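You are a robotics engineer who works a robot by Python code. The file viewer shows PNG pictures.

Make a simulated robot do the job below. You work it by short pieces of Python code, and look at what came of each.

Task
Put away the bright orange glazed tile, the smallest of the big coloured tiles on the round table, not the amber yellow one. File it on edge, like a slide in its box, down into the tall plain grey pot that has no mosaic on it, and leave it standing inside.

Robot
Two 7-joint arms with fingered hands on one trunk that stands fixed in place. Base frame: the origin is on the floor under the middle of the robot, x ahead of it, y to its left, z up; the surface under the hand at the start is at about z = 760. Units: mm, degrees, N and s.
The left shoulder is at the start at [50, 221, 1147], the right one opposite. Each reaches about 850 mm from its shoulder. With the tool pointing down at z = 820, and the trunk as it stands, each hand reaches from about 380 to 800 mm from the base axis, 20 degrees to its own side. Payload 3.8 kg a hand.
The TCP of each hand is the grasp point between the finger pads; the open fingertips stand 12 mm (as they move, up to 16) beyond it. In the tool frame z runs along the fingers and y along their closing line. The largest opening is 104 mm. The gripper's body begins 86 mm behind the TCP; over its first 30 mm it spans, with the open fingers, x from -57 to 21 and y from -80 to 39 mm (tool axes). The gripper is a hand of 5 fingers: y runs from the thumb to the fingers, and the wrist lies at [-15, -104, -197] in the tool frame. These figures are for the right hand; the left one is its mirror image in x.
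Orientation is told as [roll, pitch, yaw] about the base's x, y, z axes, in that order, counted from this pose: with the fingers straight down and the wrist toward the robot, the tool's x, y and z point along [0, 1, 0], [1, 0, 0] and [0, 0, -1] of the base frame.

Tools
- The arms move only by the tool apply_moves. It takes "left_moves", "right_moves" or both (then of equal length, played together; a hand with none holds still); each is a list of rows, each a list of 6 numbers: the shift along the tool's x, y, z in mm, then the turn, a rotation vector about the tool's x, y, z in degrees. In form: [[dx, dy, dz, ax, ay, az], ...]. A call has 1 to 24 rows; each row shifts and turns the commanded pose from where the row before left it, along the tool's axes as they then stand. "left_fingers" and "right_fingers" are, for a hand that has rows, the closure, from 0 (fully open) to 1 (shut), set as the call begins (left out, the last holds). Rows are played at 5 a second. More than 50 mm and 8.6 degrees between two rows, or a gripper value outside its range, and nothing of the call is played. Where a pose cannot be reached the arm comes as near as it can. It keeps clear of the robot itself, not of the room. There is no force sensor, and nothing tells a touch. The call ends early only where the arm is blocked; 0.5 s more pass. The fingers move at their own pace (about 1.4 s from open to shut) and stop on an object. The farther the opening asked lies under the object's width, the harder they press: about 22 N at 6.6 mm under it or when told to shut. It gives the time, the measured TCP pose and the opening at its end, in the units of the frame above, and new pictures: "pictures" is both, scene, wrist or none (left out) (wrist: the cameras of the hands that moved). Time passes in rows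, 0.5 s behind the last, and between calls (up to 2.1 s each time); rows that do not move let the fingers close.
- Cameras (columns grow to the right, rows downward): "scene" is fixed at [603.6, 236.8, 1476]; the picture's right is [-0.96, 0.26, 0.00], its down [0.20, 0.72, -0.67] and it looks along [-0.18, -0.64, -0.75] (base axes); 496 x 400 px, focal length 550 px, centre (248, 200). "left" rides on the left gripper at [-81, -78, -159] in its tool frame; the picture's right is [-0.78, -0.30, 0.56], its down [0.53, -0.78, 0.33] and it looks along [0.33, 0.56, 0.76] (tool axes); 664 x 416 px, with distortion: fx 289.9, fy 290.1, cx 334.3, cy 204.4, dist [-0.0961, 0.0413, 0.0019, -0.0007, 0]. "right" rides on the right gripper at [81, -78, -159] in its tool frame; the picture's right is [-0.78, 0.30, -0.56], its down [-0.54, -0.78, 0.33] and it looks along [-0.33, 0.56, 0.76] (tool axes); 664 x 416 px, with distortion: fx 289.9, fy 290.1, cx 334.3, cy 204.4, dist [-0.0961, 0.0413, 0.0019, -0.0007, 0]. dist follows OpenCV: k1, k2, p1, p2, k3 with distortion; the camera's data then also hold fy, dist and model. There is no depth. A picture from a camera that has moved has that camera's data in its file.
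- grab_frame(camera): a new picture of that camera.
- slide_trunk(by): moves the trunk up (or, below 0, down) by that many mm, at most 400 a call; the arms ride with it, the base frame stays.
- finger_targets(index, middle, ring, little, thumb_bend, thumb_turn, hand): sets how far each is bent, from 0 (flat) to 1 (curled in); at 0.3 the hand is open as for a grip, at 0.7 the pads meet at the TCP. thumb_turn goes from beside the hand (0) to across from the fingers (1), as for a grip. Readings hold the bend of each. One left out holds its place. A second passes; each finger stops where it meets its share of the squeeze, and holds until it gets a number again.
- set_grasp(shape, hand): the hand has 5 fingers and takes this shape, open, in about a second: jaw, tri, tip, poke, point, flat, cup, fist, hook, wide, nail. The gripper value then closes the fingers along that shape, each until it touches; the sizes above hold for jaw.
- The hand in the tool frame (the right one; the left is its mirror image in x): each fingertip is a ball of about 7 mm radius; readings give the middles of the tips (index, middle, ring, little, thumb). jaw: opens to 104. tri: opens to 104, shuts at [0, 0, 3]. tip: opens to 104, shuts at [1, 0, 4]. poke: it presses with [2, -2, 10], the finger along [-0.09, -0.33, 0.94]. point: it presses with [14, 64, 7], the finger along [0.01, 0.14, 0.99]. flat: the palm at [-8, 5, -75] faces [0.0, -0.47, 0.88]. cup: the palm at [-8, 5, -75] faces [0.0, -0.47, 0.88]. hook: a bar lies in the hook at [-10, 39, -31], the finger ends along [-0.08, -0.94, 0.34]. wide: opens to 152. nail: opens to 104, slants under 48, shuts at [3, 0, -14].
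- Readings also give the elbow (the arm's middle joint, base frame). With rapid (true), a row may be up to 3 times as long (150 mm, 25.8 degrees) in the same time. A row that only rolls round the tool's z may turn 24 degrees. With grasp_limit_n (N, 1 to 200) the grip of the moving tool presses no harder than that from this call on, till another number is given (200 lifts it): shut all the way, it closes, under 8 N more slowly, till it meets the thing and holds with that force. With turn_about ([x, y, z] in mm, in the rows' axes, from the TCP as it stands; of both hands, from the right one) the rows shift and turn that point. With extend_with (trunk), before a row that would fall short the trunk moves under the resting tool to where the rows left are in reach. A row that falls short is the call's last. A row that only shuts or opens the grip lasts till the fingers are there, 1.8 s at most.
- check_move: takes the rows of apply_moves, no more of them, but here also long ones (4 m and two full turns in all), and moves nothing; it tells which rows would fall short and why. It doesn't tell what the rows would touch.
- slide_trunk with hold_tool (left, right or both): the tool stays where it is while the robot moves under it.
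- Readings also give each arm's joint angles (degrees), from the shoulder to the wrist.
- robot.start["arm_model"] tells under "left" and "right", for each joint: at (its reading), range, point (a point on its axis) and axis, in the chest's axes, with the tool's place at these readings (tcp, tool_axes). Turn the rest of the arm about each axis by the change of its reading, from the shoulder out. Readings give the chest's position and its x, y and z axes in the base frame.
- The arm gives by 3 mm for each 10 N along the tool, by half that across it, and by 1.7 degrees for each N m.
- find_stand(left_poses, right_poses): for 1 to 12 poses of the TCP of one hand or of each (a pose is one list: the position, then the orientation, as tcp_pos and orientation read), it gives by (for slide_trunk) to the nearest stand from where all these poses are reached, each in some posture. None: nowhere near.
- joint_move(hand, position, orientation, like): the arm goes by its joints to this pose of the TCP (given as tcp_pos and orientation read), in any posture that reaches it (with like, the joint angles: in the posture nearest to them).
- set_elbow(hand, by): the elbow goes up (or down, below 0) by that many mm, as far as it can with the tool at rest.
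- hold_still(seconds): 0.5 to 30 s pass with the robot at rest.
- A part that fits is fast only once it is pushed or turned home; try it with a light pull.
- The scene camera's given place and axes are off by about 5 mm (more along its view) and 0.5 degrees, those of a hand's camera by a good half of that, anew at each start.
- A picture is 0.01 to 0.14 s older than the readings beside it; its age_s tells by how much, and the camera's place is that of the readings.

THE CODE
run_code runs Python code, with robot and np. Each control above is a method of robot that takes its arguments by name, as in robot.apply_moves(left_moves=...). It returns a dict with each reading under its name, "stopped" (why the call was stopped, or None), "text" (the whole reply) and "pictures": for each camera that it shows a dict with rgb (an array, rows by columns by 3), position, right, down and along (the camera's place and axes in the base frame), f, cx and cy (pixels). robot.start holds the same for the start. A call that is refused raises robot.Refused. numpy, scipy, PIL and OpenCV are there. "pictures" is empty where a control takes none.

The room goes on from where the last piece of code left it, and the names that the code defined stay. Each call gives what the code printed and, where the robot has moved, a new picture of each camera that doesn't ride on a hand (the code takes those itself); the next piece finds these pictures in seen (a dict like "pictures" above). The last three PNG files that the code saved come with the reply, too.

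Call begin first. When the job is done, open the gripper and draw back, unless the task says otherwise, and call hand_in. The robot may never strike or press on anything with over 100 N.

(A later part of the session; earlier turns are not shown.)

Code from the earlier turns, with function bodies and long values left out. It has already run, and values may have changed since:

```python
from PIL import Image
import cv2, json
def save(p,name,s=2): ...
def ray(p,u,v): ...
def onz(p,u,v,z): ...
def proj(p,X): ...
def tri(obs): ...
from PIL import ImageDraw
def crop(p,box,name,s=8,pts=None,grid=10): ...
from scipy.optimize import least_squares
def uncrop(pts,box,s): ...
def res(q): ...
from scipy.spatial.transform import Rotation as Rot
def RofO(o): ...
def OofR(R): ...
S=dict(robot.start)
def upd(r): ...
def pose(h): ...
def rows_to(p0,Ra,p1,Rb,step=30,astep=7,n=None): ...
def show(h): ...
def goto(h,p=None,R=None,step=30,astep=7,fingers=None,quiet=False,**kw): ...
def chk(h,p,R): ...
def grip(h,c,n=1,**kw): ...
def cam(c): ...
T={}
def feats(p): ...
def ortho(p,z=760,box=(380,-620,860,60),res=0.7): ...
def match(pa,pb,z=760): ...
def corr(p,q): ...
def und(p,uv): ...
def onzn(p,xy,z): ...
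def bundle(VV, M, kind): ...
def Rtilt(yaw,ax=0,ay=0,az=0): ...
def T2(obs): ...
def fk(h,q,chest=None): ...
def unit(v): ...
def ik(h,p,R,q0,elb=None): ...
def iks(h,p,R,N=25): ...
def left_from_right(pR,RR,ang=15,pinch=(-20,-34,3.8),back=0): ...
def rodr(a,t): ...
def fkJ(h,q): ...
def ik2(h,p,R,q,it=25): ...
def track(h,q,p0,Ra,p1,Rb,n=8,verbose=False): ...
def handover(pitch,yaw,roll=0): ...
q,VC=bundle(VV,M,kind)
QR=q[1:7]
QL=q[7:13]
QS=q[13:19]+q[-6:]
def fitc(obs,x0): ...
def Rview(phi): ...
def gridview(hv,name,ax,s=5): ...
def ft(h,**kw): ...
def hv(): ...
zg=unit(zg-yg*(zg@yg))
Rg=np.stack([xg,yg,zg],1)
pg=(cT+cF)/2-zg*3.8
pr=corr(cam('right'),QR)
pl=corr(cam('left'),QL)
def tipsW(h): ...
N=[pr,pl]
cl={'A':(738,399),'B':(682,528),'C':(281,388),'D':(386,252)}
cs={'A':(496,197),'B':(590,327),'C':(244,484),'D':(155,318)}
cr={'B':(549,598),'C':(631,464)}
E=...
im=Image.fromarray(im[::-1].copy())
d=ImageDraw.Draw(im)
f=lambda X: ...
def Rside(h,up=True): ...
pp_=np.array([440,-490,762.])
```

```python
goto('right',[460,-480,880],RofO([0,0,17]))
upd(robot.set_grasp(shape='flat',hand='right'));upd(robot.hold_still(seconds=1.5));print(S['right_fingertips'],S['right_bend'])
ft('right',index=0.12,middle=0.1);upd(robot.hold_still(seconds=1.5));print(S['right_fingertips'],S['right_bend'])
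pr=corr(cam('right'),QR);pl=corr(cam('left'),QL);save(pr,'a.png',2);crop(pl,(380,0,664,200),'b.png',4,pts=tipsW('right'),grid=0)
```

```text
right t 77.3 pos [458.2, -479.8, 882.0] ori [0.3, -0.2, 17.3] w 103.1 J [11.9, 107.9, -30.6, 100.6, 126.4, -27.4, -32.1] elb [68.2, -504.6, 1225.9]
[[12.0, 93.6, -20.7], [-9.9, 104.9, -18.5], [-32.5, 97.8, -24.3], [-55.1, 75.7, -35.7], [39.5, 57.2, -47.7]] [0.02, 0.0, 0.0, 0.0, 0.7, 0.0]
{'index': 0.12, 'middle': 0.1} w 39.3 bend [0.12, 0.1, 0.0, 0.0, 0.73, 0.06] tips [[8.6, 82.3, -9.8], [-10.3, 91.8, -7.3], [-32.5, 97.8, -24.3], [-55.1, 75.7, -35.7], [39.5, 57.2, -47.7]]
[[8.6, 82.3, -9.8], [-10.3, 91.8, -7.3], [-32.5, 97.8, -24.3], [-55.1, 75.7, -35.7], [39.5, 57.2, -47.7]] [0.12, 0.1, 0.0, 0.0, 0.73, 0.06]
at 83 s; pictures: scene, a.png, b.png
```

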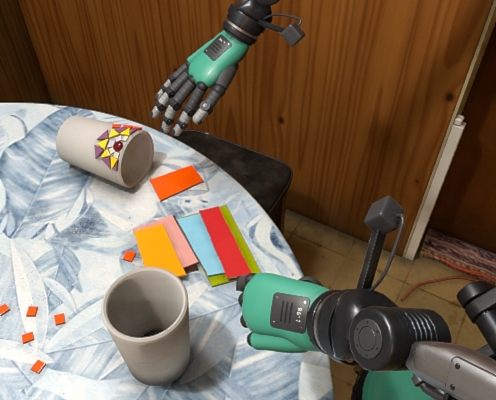

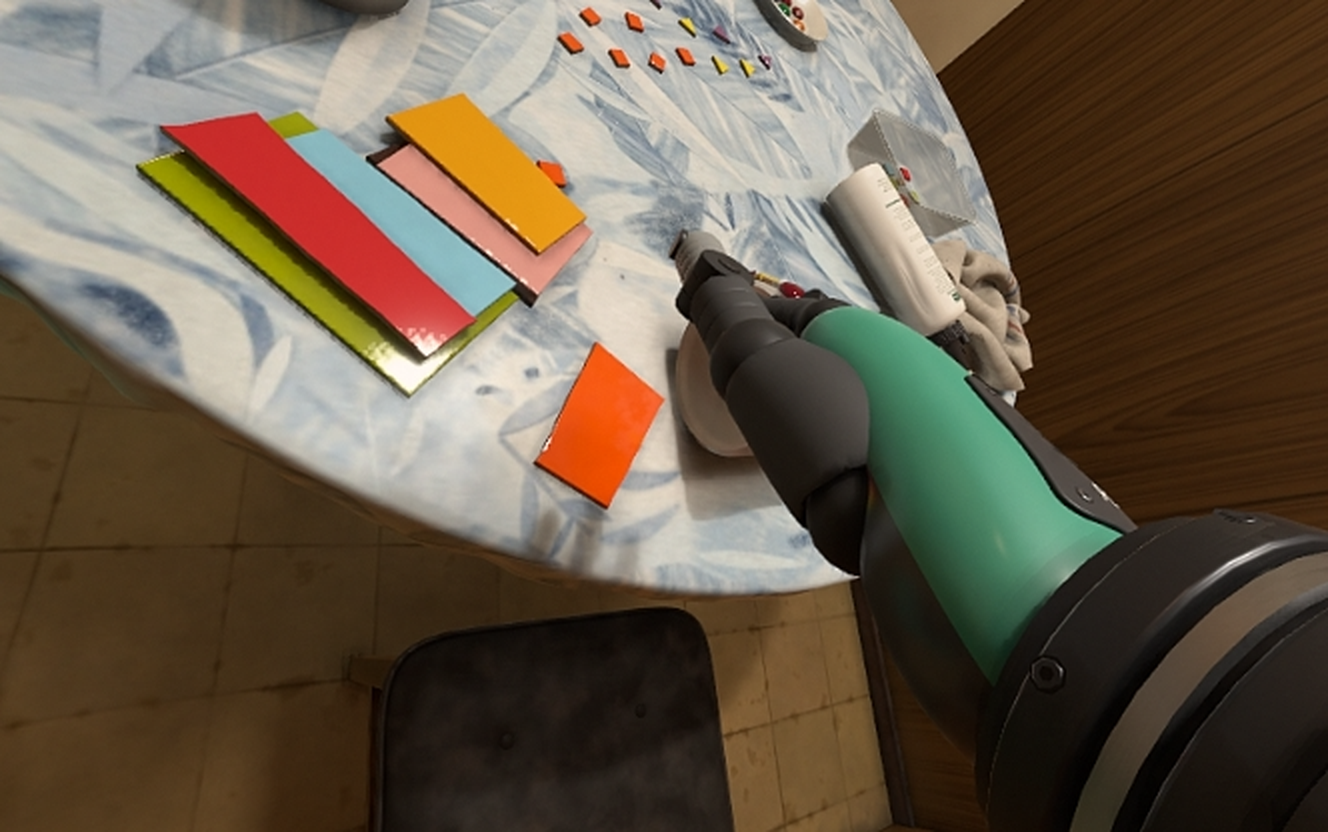

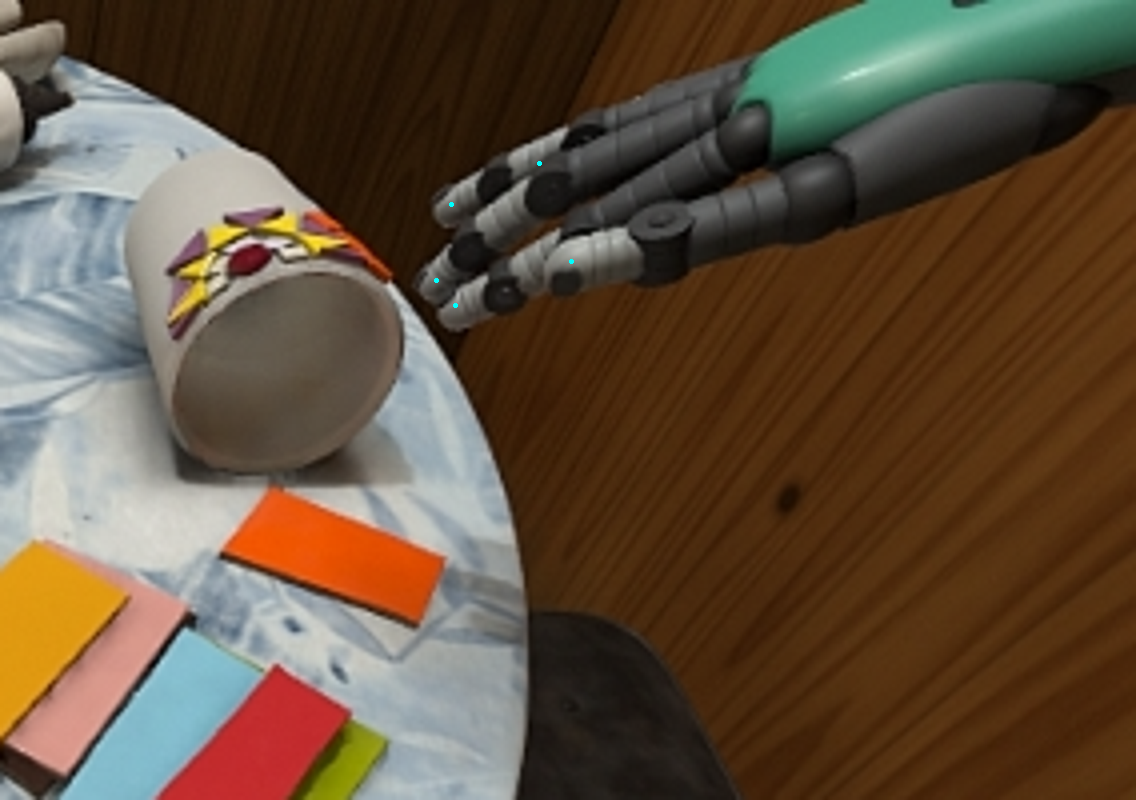

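```python
ft('right',index=0.14)
def orange_mask(p):
    h=cv2.cvtColor(p['rgb'],cv2.COLOR_RGB2HSV).astype(int)
    return ((h[...,0]>=4)&(h[...,0]<=14)&(h[...,1]>190)&(h[...,2]>125)).astype(np.uint8)
crop(pr,(255,160,345,265),'a.png',9,pts=[T[k] for k in 'ABCD'])
# mosaic pot mouth: outer outline points in three views
mo=[(VC[3],[(391,255),(420,310),(530,339),(590,315),(607,270),(500,199),(420,212)]),(VC[4],[(535,165),(580,232),(680,269),(725,245),(700,190),(580,118),(542,132)]),(VC[6],[(498,225),(540,305),(615,336),(670,300),(660,220),(560,155),(510,180)]),(VC[5],[(552,315),(590,372),(650,389),(690,285),(620,260),(565,278)])]
def f(q):
    nn=np.array([np.cos(q[3])*np.cos(q[4]),np.sin(q[3])*np.cos(q[4]),np.sin(q[4])]);r=[]
    for p,pts in mo:
        for u,v in pts:
            o,d=ray(p,u/2-.5,v/2-.5);X=o+d*((q[:3]-o)@nn)/(d@nn);r.append(np.linalg.norm(X-q[:3])-q[5])
    return r
s=least_squares(f,[605,-495,808,2.4,0,48]);MP=s.x;print(MP[:3],np.degrees(MP[3:5]),MP[5],np.round(s.fun,1))
```

```text
{'index': 0.14} w 39.9 bend [0.13, 0.1, 0.0, 0.0, 0.73, 0.06] tips [[8.9, 80.6, -9.1], [-10.3, 91.8, -7.3], [-32.5, 97.8, -24.3], [-55.1, 75.7, -35.7], [39.5, 57.2, -47.7]]
[ 603.  -482.4  816.3] [139.6   6.3] 50.300395624350934 [ 0.1  1.1 -0.3 -0.2  1.2 -0.4 -0.1 -1.5  1.7 -1.3  0.3 -2.5  2.4  0.3
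  0.  -1.7  1.1  0.9 -1.4  1.1  1.3 -1.7  0.1 -0.6  1.8 -0.8 -1.3]
at 84 s; pictures: scene, a.png
```

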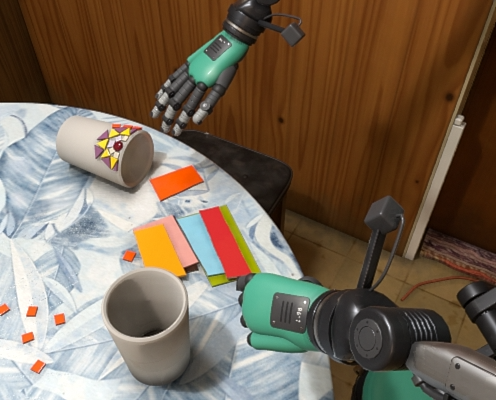

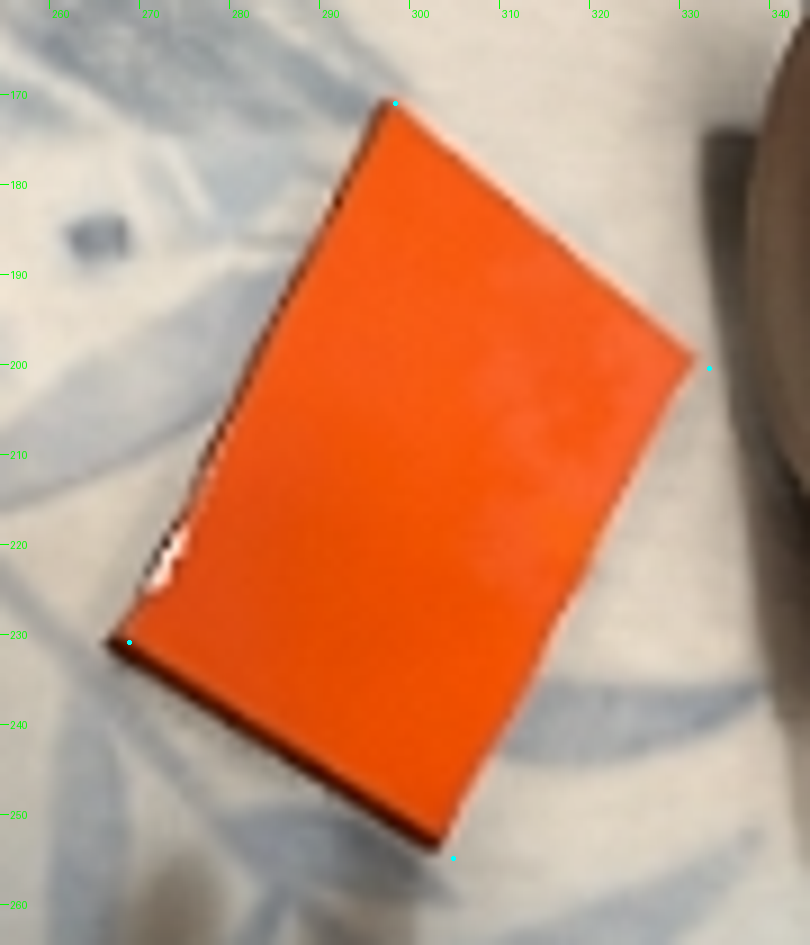

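```python
for k,c in zip('ABCD',[(441,842),(112,635),(396,100),(696,358)]): T[k]=onz(pr,*uncrop([c],(255,160),9)[0],764.3);print(k,T[k])
ft('right',ring=0.95,little=0.95)
for i in range(2): upd(robot.hold_still(seconds=2));print(S['right_fingertips'],S['right_bend'])
tp=np.array(S['right_fingertips']);mid=(tp[0]+tp[1])/2;ln=unit(tp[0]-tp[1])
ab=(T['A']+T['B'])/2;cd=(T['C']+T['D'])/2;axis=unit(cd-ab);print(ab,np.degrees(np.arctan2(axis[1],axis[0])))
lv=np.cross(unit([ln[0],ln[1],0]),ln)
Rp=RofO([0,0,8])@Rot.from_rotvec(-lv).as_matrix();print(Rp@(tp[0]-tp[1]),OofR(Rp))
press=ab+axis*57
goto('right',press+[0,0,7+40]-Rp@mid,Rp,step=20)
goto('right',press+[0,0,7+6]-Rp@mid,Rp,step=10)
print(tipsW('right'))
pr=corr(cam('right'),QR);pl=corr(cam('left'),QL);save(pr,'a.png',2);crop(pl,(400,50,560,180),'b.png',7,pts=tipsW('right'),grid=0)
```

```text
A [ 507.5 -494.1  764.3]
B [ 494.5 -447.7  764.3]
C [ 579.5 -422.6  764.3]
D [ 589.2 -477.3  764.3]
{'ring': 0.95, 'little': 0.95} w 39.9 bend [0.13, 0.1, 0.3, 0.39, 0.73, 0.09] tips [[8.9, 80.6, -9.1], [-10.3, 91.8, -7.3], [-35.0, 59.3, 1.9], [-60.8, 44.9, -15.0], [39.5, 57.2, -47.7]]
[[8.9, 80.6, -9.1], [-10.3, 91.8, -7.3], [-25.1, -16.6, -18.4], [-38.5, -6.4, -23.1], [39.5, 57.2, -47.7]] [0.13, 0.1, 0.8, 0.78, 0.34, 0.21]
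[[8.9, 80.6, -9.1], [-10.3, 91.8, -7.3], [-24.4, -19.3, -44.6], [-36.0, -18.6, -50.3], [39.5, 57.2, -47.7]] [0.13, 0.1, 0.91, 0.91, 0.73, 0.1]
[ 501.  -470.9  764.3] 14.106860082826755
[-13.8  17.5   0. ] [-4.  -2.3  8.1]
right t 90.5 pos [474.9, -469.7, 800.1] ori [-4.1, -2.6, 7.8] w 40.0 J [-30.7, 126.5, -16.2, 101.7, 113.4, 8.2, 2.8] elb [174.0, -459.9, 1263.8]
right t 91.8 pos [470.5, -469.1, 764.8] ori [-4.2, -2.4, 8.2] w 40.0 J [-39.7, 126.2, -12.4, 98.6, 115.0, 12.3, 1.2] elb [192.1, -458.8, 1243.7]
[[ 548.5 -448.2  776.6]
 [ 562.3 -465.7  776.7]
 [ 457.7 -491.3  820.2]
 [ 457.6 -503.4  824.9]
 [ 519.1 -418.8  811.8]]
at 92 s; pictures: scene, a.png, b.png
```

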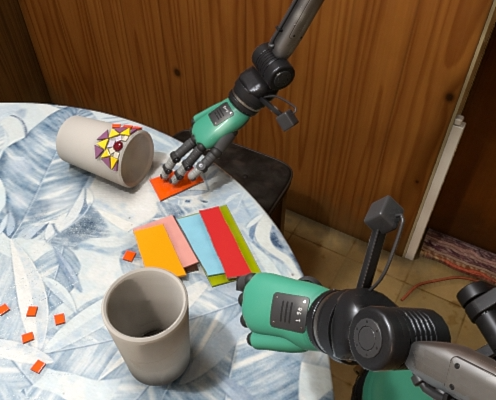

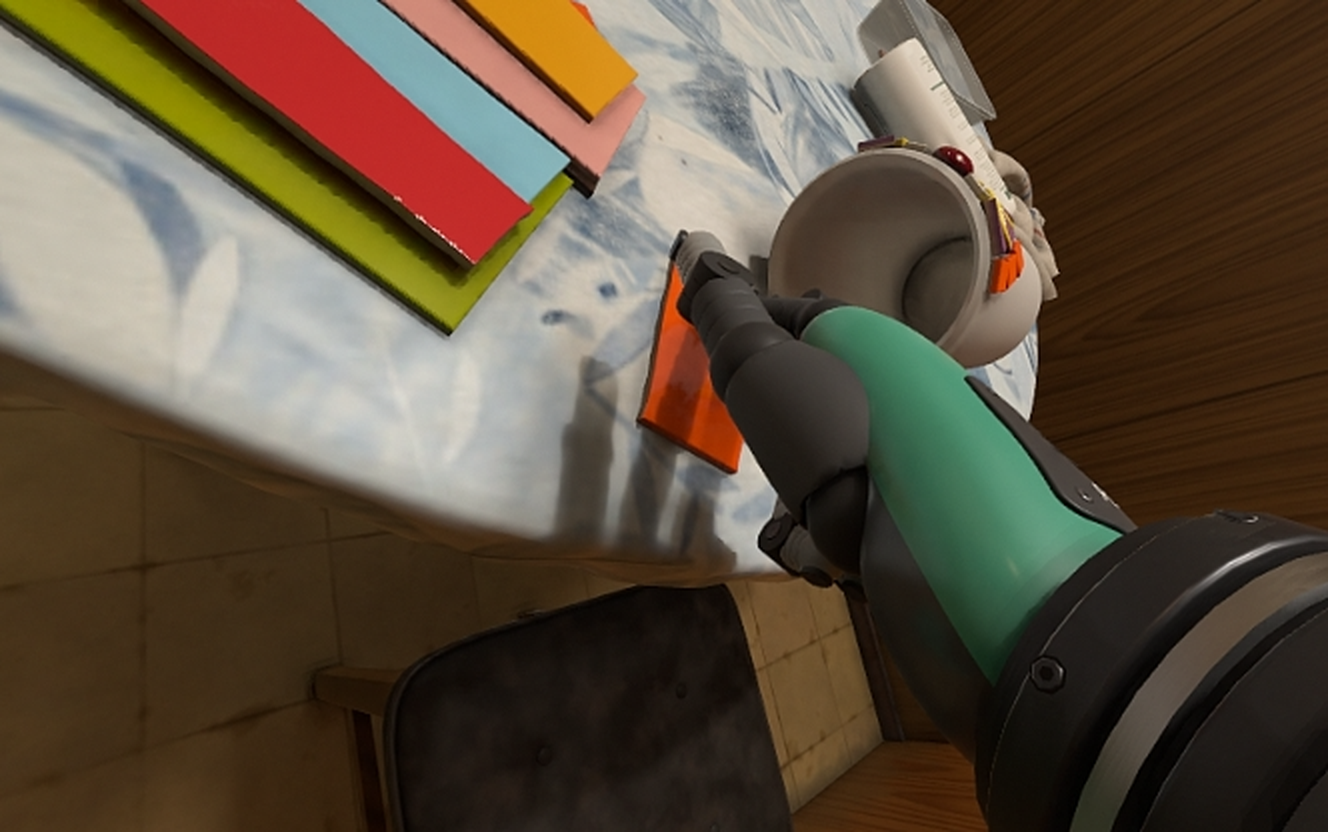

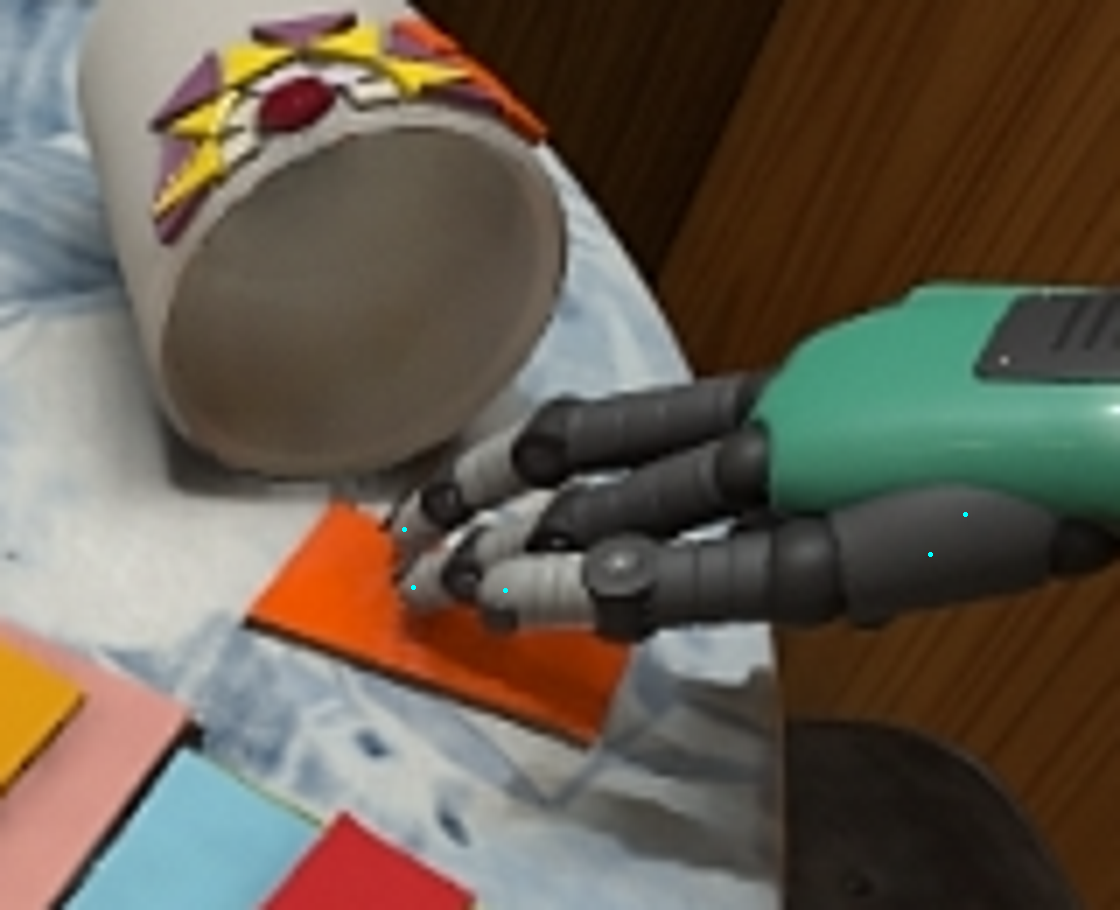

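```python
goto('right',press+[0,0,7+30]-Rp@mid,Rp,step=15)
upd(robot.set_elbow(hand='right',by=-220));show('right')
goto('right',press+[0,0,7+6]-Rp@mid,Rp,step=10)
print(tipsW('right')[:2],S['right_fingertips'][:2])
```

```text
right t 92.7 pos [470.4, -469.8, 789.0] ori [-3.9, -2.0, 8.3] w 40.0 J [-32.6, 125.3, -14.9, 100.8, 112.3, 8.0, 2.8] elb [175.1, -465.6, 1256.9]
right t 93.8 pos [470.7, -470.7, 789.6] ori [-3.9, -2.0, 8.3] w 40.0 J [-29.7, 119.2, -12.8, 100.7, 139.9, 3.1, -30.3] elb [153.2, -477.3, 1239.9]
right t 94.8 pos [472.9, -466.5, 764.3] ori [-4.2, -2.2, 7.7] w 40.0 J [-37.7, 118.6, -7.7, 98.6, 139.4, 6.2, -29.7] elb [166.7, -480.5, 1222.8]
[[ 551.1 -446.3  775.8]
 [ 564.8 -463.9  775.9]] [[8.9, 80.6, -9.1], [-10.3, 91.8, -7.3]]
at 95 s; pictures: scene
```

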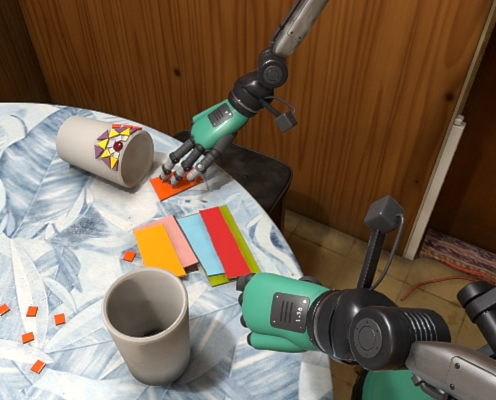

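```python
pdn=press+[0,0,7+6]-Rp@mid
o=iks('right',pdn,Rp,20)
goto('right',pdn+[0,0,60],Rp,step=20)
ph=pdn+[-10,10,170];goto('right',ph,Rp)
qa=np.array(S['right_joint angles']);qb=ik2('right',ph,Rp,[20,49,-2,90,83,-72,-32])[0];print(qb)
for s in np.linspace(0,1,6):
    a,b,J,pts=fkJ('right',qa+(qb-qa)*s);print(np.round(a),'tips',np.round(a+b@mid),'elb',np.round(pts[3]))
```

```text
46 [ -7.  53.  12.  98.  57. -50. -11.] [  33. -460.  980.]
46 [ -7.  84. -13.  98.  68. -25.  10.] [  68. -512. 1108.]
27 [-38. 120.  -9.  98. 128.   7. -17.] [ 171. -477. 1229.]
24 [   6.   24.   28.   98. -140.   71.  148.] [  66. -354.  890.]
17 [ 33.  -6.  56.  98.  10. -86. -65.] [ 188. -213.  893.]
14 [-37. 116.  -7.  98. 150.   5. -43.] [ 158. -486. 1219.]
13 [  -1.   38.   20.   98. -131.   61.  159.] [  41. -411.  927.]
11 [ 89. -12. 114.  98. 144.  74.  65.] [ 335. -188. 1097.]
11 [ -48.   94.   21.   98. -112.   17. -161.] [  91. -512. 1146.]
8 [ 113.    6.  139.   98.  -54.  -55. -136.] [ 333. -271. 1207.]
right t 96.1 pos [470.8, -469.7, 825.8] ori [-4.0, -2.5, 8.2] w 40.0 J [-19.8, 122.0, -19.3, 104.3, 138.6, 1.0, -27.5] elb [140.0, -473.8, 1268.7]
right t 97.3 pos [459.6, -459.7, 938.3] ori [-4.1, -2.4, 8.2] w 40.0 J [3.7, 131.3, -29.2, 112.5, 139.0, -10.4, -22.5] elb [89.7, -450.7, 1334.6]
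[-11.8  64.2  32.1 112.4  67.4 -68.7  -1.4]
[ 460. -461.  938.] tips [ 544. -449.  950.] elb [  87. -450. 1331.]
[ 466. -382.  916.] tips [ 547. -352.  925.] elb [  93. -484. 1276.]
[ 472. -342.  917.] tips [ 548. -301.  926.] elb [  90. -505. 1216.]
[ 480. -343.  927.] tips [ 555. -302.  939.] elb [  79. -513. 1154.]
[ 483. -385.  937.] tips [ 562. -352.  950.] elb [  60. -509. 1093.]
[ 461. -459.  936.] tips [ 546. -447.  947.] elb [  35. -491. 1037.]
at 97 s; pictures: scene
```

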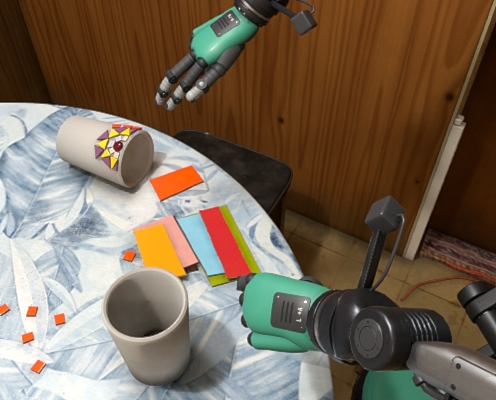

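```python
upd(robot.joint_move(hand='right',position=ph.tolist(),orientation=OofR(Rp).tolist(),like=qb.tolist()));show('right')
goto('right',pdn+[0,0,60],Rp,step=25)
goto('right',pdn+[0,0,15],Rp,step=15)
goto('right',pdn,Rp,step=8)
print(tipsW('right')[:2],S['right_fingertips'][:2])
```

```text
right t 99.9 pos [460.9, -458.7, 935.3] ori [-4.1, -2.3, 8.1] w 40.0 J [-11.3, 63.7, 32.3, 112.5, 67.2, -69.3, -1.8] elb [35.6, -491.0, 1033.8]
right t 101.4 pos [472.9, -467.9, 826.6] ori [-4.0, -2.4, 8.2] w 40.0 J [-9.9, 59.1, 18.1, 104.0, 61.0, -55.2, -6.3] elb [33.7, -476.2, 1006.0]
right t 102.6 pos [471.8, -468.3, 780.3] ori [-4.0, -2.4, 8.2] w 40.0 J [-9.1, 56.2, 13.2, 100.1, 58.8, -50.0, -8.7] elb [31.8, -470.6, 992.3]
right t 103.4 pos [469.4, -469.2, 764.7] ori [-4.0, -2.4, 8.2] w 40.0 J [-8.6, 55.3, 11.6, 98.6, 58.2, -48.3, -9.7] elb [32.7, -465.3, 986.8]
[[ 547.4 -448.3  776.5]
 [ 561.2 -465.8  776.5]] [[8.9, 80.6, -9.1], [-10.3, 91.8, -7.3]]
at 103 s; pictures: scene
```

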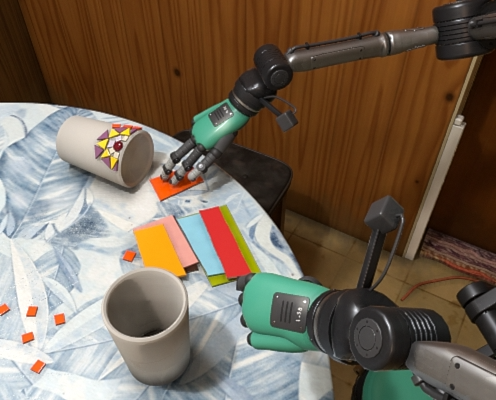

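```python
def rel(h,d,rv=(0,0,0),n=1,about=None,quiet=False,**kw):
    p0,R=pose(h);d=np.array(d,float);Rw=Rot.from_rotvec(np.radians(rv)).as_matrix()
    rows=rows_to(p0,R,p0+d,Rw@R,n=n)
    if about is not None: kw['turn_about']=[float(x) for x in about]
    r=upd(robot.apply_moves(**{h+'_moves':rows},**kw))
    if not quiet: print(h,S[h+'_tcp_pos'],S[h+'_orientation'],'w',S[h+'_width'],S[h+'_fingertips'][0],S[h+'_fingertips'][1],S[h+'_fingertips'][4])
    return r
for dz in [3,2,1.5,1.5]:
    rel('right',[0,0,-dz]);print('   ',tipsW('right')[:2,2])
pl=corr(cam('left'),QL);crop(pl,(400,70,540,180),'b.png',8,pts=[T[k] for k in 'ABCD'],grid=0)
```

```text
right [469.8, -470.3, 763.1] [-4.0, -2.4, 8.2] w 40.0 [8.9, 80.6, -9.1] [-10.3, 91.8, -7.3] [39.5, 57.2, -47.7]
    [774.9 774.9]
right [470.0, -470.8, 760.4] [-4.0, -2.4, 8.1] w 40.0 [8.9, 80.6, -9.1] [-10.3, 91.8, -7.3] [39.5, 57.2, -47.7]
    [772.2 772.2]
right [469.1, -470.2, 759.6] [-4.1, -2.5, 8.3] w 40.0 [8.9, 80.6, -9.1] [-10.3, 91.9, -7.6] [39.5, 57.2, -47.7]
    [771.5 771.9]
right [469.9, -470.3, 757.3] [-4.2, -2.6, 8.1] w 38.6 [9.9, 85.2, -12.4] [-11.2, 92.9, -9.0] [39.5, 57.2, -47.7]
    [772.8 771.3]
at 106 s; pictures: scene, b.png
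```

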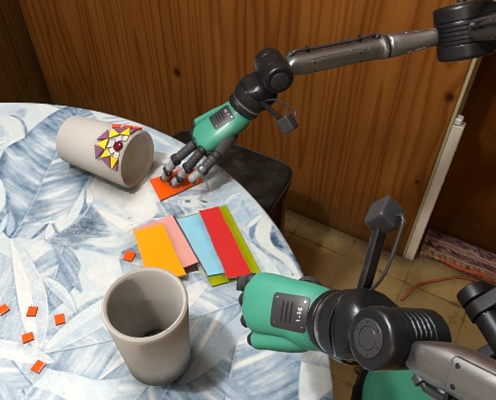

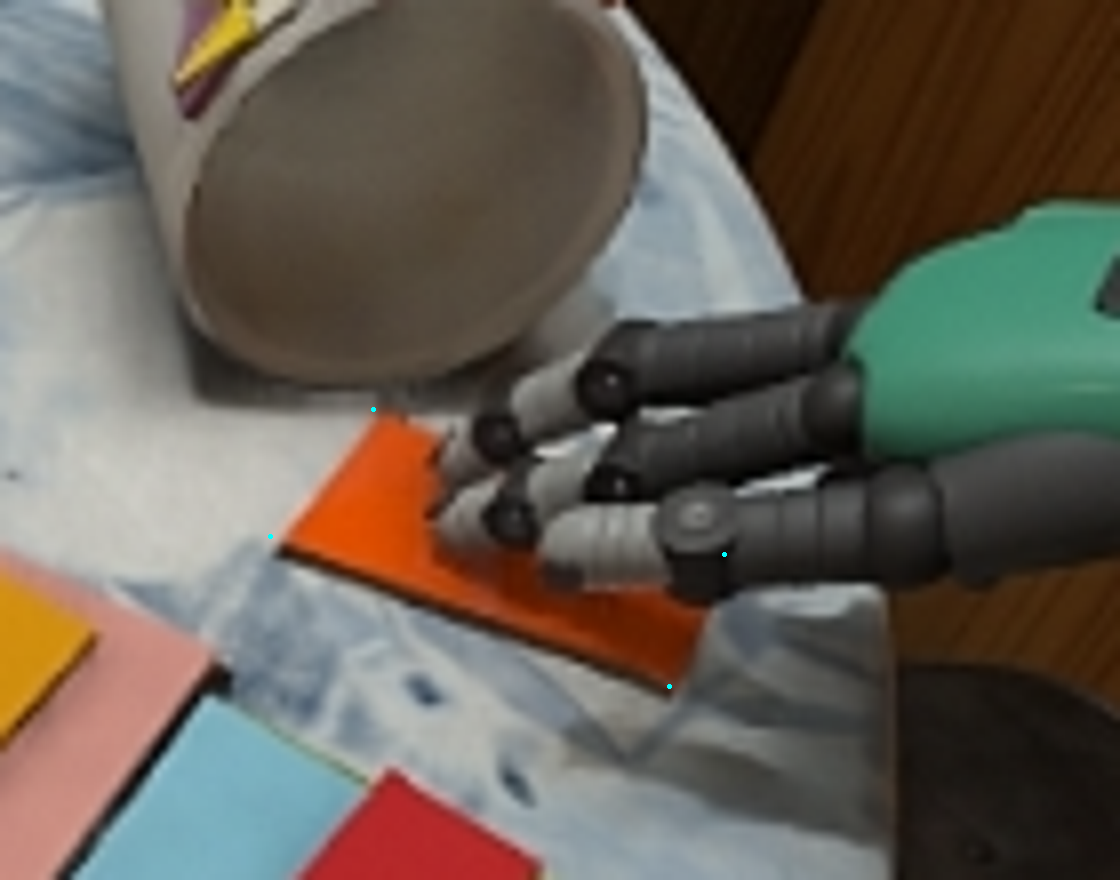

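```python
rel('right',[0,0,-1])
def hd(a): return np.array([np.cos(np.radians(a)),np.sin(np.radians(a)),0])
rel('right',-16*hd(20),rv=(0,0,3),n=4,about=mid)
pl=corr(cam('left'),QL);crop(pl,(400,70,540,180),'b.png',8,pts=[T[k] for k in 'ABCD'],grid=0)
pr=corr(cam('right'),QR);crop(pr,(270,100,430,310),'a.png',5,pts=[T[k] for k in 'ABCD'],grid=0)
```

```text
right [470.3, -469.7, 758.0] [-4.1, -3.0, 8.1] w 39.8 [8.8, 80.8, -10.3] [-10.0, 91.9, -6.0] [39.5, 57.2, -47.7]
right [454.8, -480.6, 759.7] [-3.7, -2.9, 10.9] w 40.1 [8.0, 77.7, -7.5] [-11.2, 89.7, -6.2] [39.5, 57.2, -47.7]
at 108 s; pictures: scene, b.png, a.png
```

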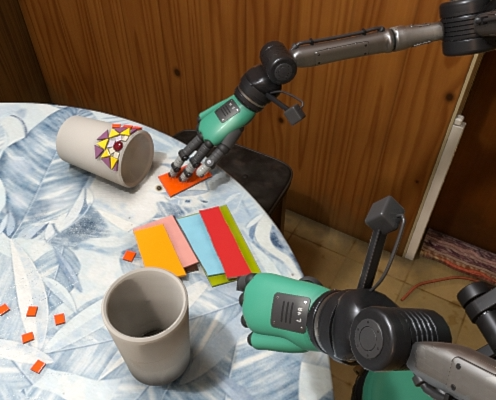

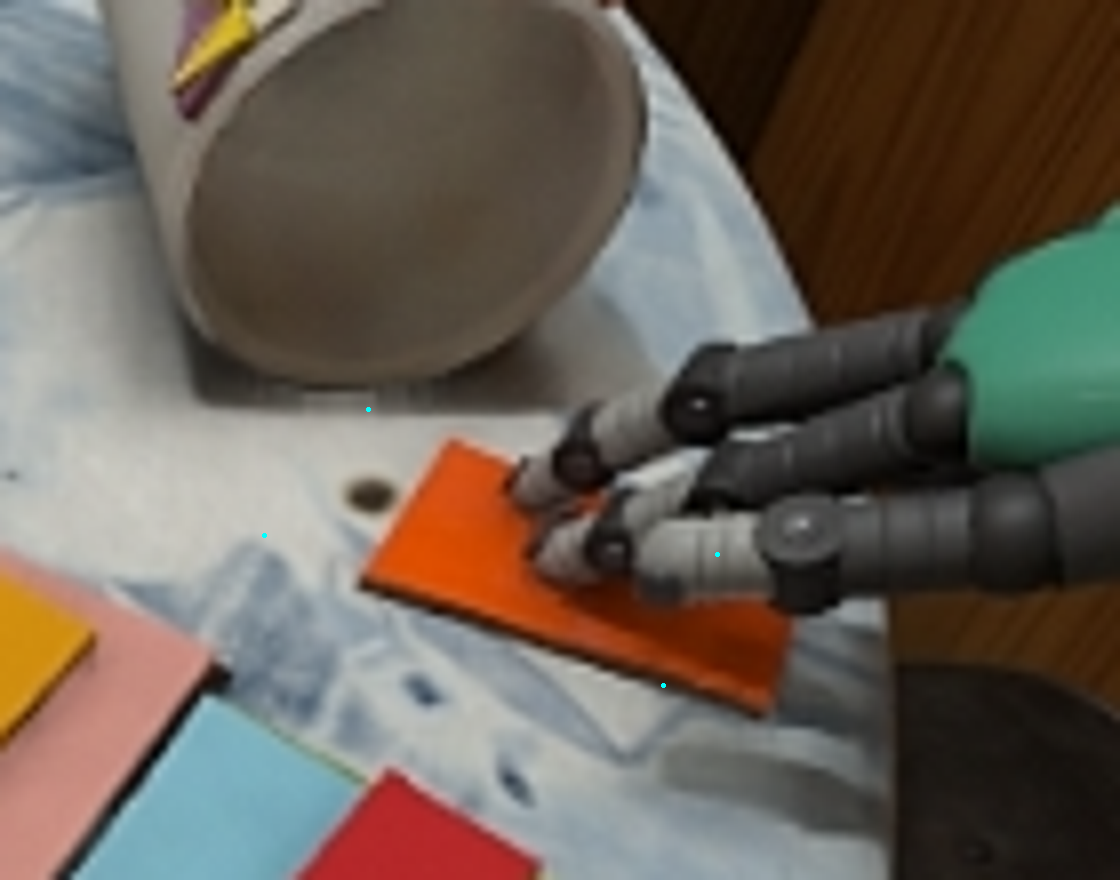

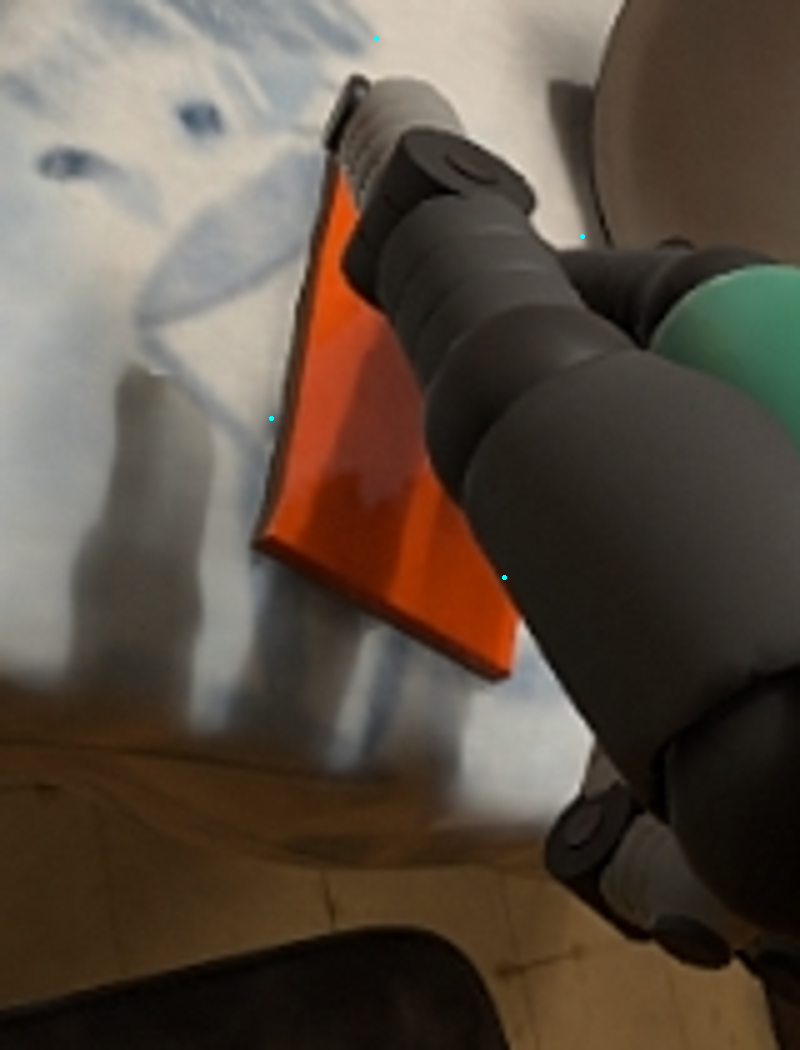

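```python
# table circle from silhouettes seen from above the table (scene, left, right views)
def edge_profile(p,c,angs,rs):
    out=[]
    g=cv2.GaussianBlur(p['rgb'].astype(np.float32).mean(2),(0,0),0.5)
    for a in angs:
        pts=np.array([[c[0]+r*np.cos(np.radians(a)),c[1]+r*np.sin(np.radians(a)),760] for r in rs]);uv=proj(p,pts).astype(np.float32)
        out.append(cv2.remap(g,uv[None,:,0],uv[None,:,1],cv2.INTER_LINEAR)[0])
    return np.array(out)
Ex=[onz(VC[4],u/2-.5,v/2-.5,760) for u,v in [(200,753),(400,648),(560,547),(650,482),(800,285),(860,185),(893,80)]]+[onz(VC[7],u/2-.5,v/2-.5,760) for u,v in [(147,220),(165,130),(230,35),(160,350),(1180,440),(1140,320)]]
Ex=np.array(Ex);s=least_squares(lambda q:np.hypot(Ex[:,0]-q[0],Ex[:,1]-q[1])-q[2],[900,-200,520],loss='soft_l1');TC=s.x;print(TC,np.round(s.fun,1))
rs=np.arange(TC[2]-20,TC[2]+21,2.);print(np.round(rs-TC[2]))
for nm,p in [('V4',VC[4]),('V3',VC[3]),('V1',VC[1]),('now',pr),('left',pl),('scene',N[4])]:
    print(nm,np.round(np.hypot(*(p['position'][:2]-TC[:2]))-TC[2]),np.round(p['position'][2]-760),np.round(edge_profile(p,TC,[203,205,207],rs).mean(0)).astype(int).tolist())
for k,c in zip('AB',[(503,668),(262,535)]):
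    X=onz(pr,*uncrop([c],(270,100),5)[0],764.5);print(k,X,np.hypot(*(X[:2]-TC[:2]))-TC[2],np.degrees(np.arctan2(*(X[:2]-TC[:2])[::-1])))
```

```text
[ 993.6 -192.9  607.3] [-1.2 -4.7 -2.   4.1 -0.2  6.7  5.8 -1.5  1.1  3.6 -0.2  0.3 -5.6]
[-20. -18. -16. -14. -12. -10.  -8.  -6.  -4.  -2.   0.   2.   4.   6.
   8.  10.  12.  14.  16.  18.  20.]
V4 -112.0 320.0 [140, 141, 141, 141, 141, 142, 139, 130, 121, 112, 72, 31, 30, 30, 28, 29, 29, 29, 30, 34, 36]
V3 -109.0 292.0 [157, 157, 156, 156, 155, 157, 154, 145, 136, 126, 78, 22, 23, 23, 23, 24, 25, 25, 33, 54, 54]
V1 52.0 292.0 [160, 162, 162, 161, 162, 163, 158, 148, 138, 129, 101, 61, 51, 44, 37, 34, 32, 28, 26, 28, 28]
now 70.0 152.0 [131, 131, 129, 129, 128, 129, 123, 111, 102, 92, 75, 54, 39, 39, 35, 37, 36, 38, 40, 41, 39]
left -1.0 345.0 [126, 124, 122, 119, 115, 113, 112, 109, 101, 95, 92, 75, 26, 21, 24, 25, 25, 25, 25, 25, 24]
scene -27.0 722.0 [190, 190, 190, 190, 191, 191, 186, 178, 171, 145, 87, 43, 34, 34, 32, 31, 31, 31, 31, 31, 31]
A [ 493.2 -500.7  764.5] -19.770052694813785 -148.4046853324095
B [ 477.5 -456.2  764.5] -27.88556954461785 -152.97005206225424
at 108 s; pictures: none, as the robot has not moved
```

```python
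rel('right',-26*hd(24)+[0,0,-0.8],rv=(0,0,7),n=6,about=mid)
pl=corr(cam('left'),QL);crop(pl,(420,80,560,190),'b.png',8,grid=0)
pr=corr(cam('right'),QR);crop(pr,(270,100,430,310),'a.png',5,grid=0)
print(tipsW('right')[:2])
```

```text
right [434.0, -501.8, 755.6] [-3.4, -2.8, 17.7] w 39.4 [9.0, 83.0, -11.0] [-10.6, 95.5, -10.0] [39.5, 57.2, -47.7]
[[ 509.6 -467.6  770.1]
 [ 527.4 -482.5  770.9]]
at 109 s; pictures: scene, b.png, a.png
```

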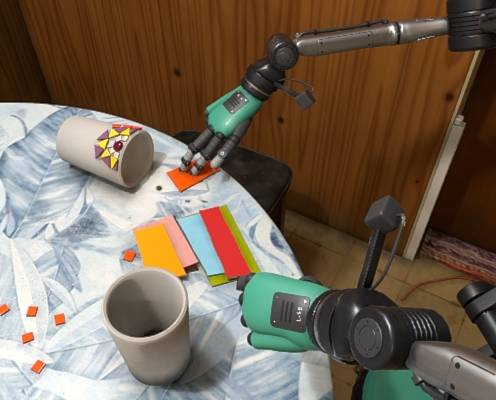

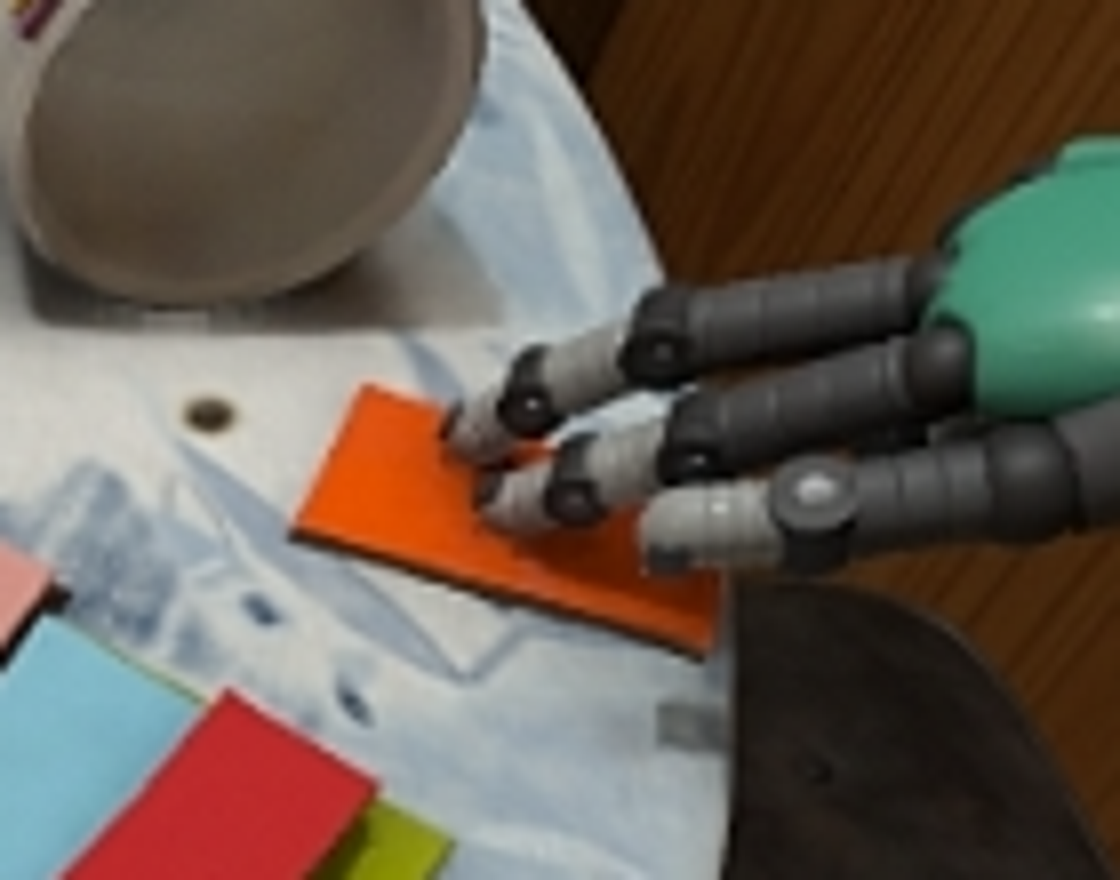

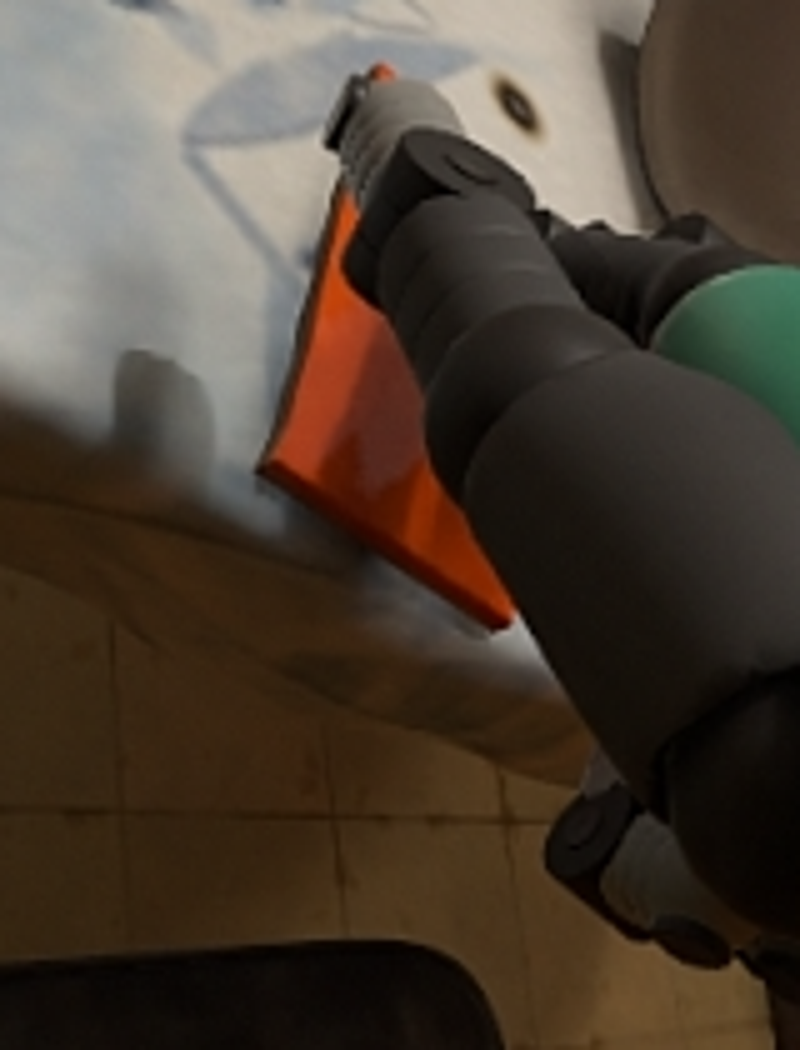

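```python
def rad(X): return round(float(np.hypot(*(X[:2]-TC[:2]))-TC[2]),1)
for k,c in zip('AB',[(505,620),(262,463)]):
    X=onz(pr,*uncrop([c],(270,100),5)[0],764.5);print(k,X,rad(X))
for k,c in zip('BCD',[(712,645),(292,528),(366,381)]):
    X=onz(pl,*uncrop([c],(420,80),8)[0],764.5);print(k,X,rad(X))
rel('right',-20*hd(28),rv=(0,0,3),n=5,about=mid)
pl=corr(cam('left'),QL);crop(pl,(420,80,560,190),'b.png',8,grid=0)
pr=corr(cam('right'),QR);crop(pr,(270,100,430,310),'a.png',5,grid=0)
print(tipsW('right')[:2],[rad(x) for x in tipsW('right')[:2]])
```

```text
A [ 476.  -510.9  764.5] 0.3
B [ 457.5 -467.1  764.5] -5.1
B [ 460.2 -469.6  764.5] -6.3
C [ 540.3 -433.   764.5] -94.2
D [ 555.9 -487.9  764.5] -79.4
right [419.8, -512.7, 758.1] [-3.7, -3.1, 20.8] w 39.5 [8.6, 78.9, -8.2] [-6.7, 91.5, -5.9] [39.5, 57.2, -47.7]
[[ 489.8 -476.4  770. ]
 [ 507.1 -486.3  769.4]] [-29.2, -39.1]
at 111 s; pictures: scene, b.png, a.png
```

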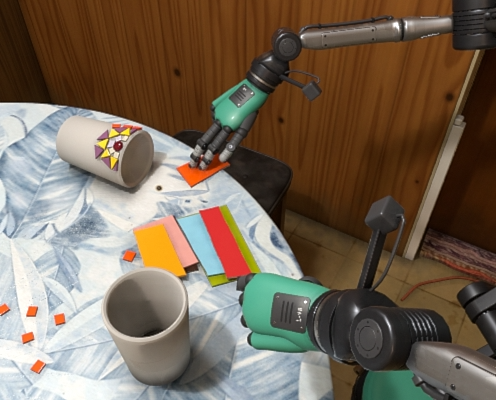

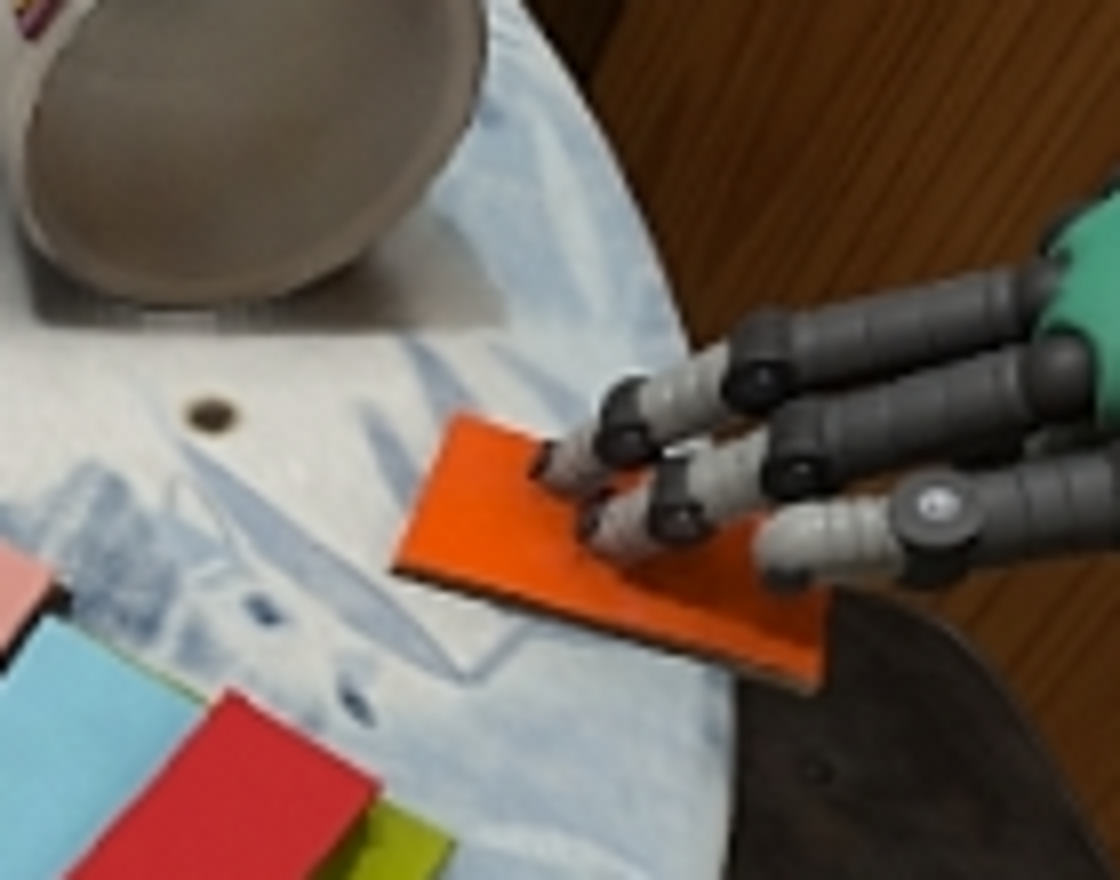

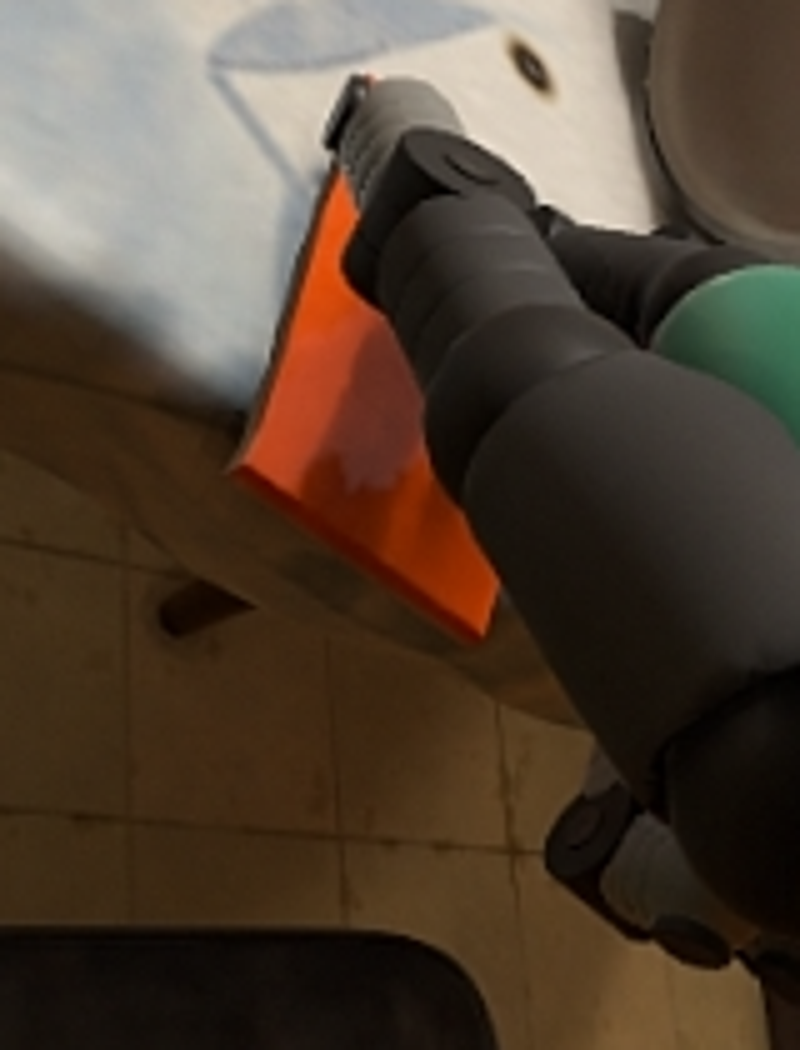

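```python
for k,c in zip('AB',[(484,632),(240,461)]):
    X=onz(pr,*uncrop([c],(270,100),5)[0],764.5);print(k,X,rad(X));T[k]=X
for k,c in zip('BCD',[(822,682),(393,560),(459,410)]):
    X=onz(pl,*uncrop([c],(420,80),8)[0],764.5);print(k,X,rad(X))
    if k!='B':T[k]=X
com=np.mean([T[k] for k in 'ABCD'],0);print(com,rad(com))
```

```text
A [ 460.1 -520.6  764.5] 18.9
B [ 441.  -476.3  764.5] 13.8
B [ 438.4 -480.9  764.5] 18.2
C [ 519.6 -444.1  764.5] -70.7
D [ 535.8 -499.   764.5] -56.5
[ 489.1 -485.   764.5] -24.3
at 111 s; pictures: none, as the robot has not moved
```

```python
rel('right',-4*hd(28),rv=(0,0,2),n=2,about=mid)
rel('right',[0,0,8],n=4)
rel('right',[0,0,60],n=3)
pl=corr(cam('left'),QL);crop(pl,(420,80,560,190),'b.png',8,grid=0)
goto('right',[410,-530,870],RofO([0,0,15]))
pr=corr(cam('right'),QR);save(pr,'a.png',2)
```

```text
right [415.3, -520.8, 757.2] [-3.8, -2.8, 22.9] w 39.3 [10.2, 80.5, -8.7] [-10.5, 94.0, -9.0] [39.5, 57.2, -47.7]
right [415.1, -518.7, 763.0] [-3.7, -2.1, 22.9] w 39.6 [9.1, 81.0, -9.8] [-9.8, 93.8, -8.0] [39.5, 57.2, -47.7]
right [416.1, -519.1, 823.3] [-3.8, -2.3, 22.9] w 39.6 [9.1, 81.0, -9.8] [-10.7, 92.4, -8.8] [39.5, 57.2, -47.7]
right t 115.1 pos [409.2, -530.5, 870.5] ori [0.1, 0.0, 15.1] w 39.6 J [-25.5, 60.0, 42.5, 99.6, 83.1, -65.6, -28.4] elb [-3.2, -482.4, 1030.4]
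at 115 s; pictures: scene, b.png, a.png
```

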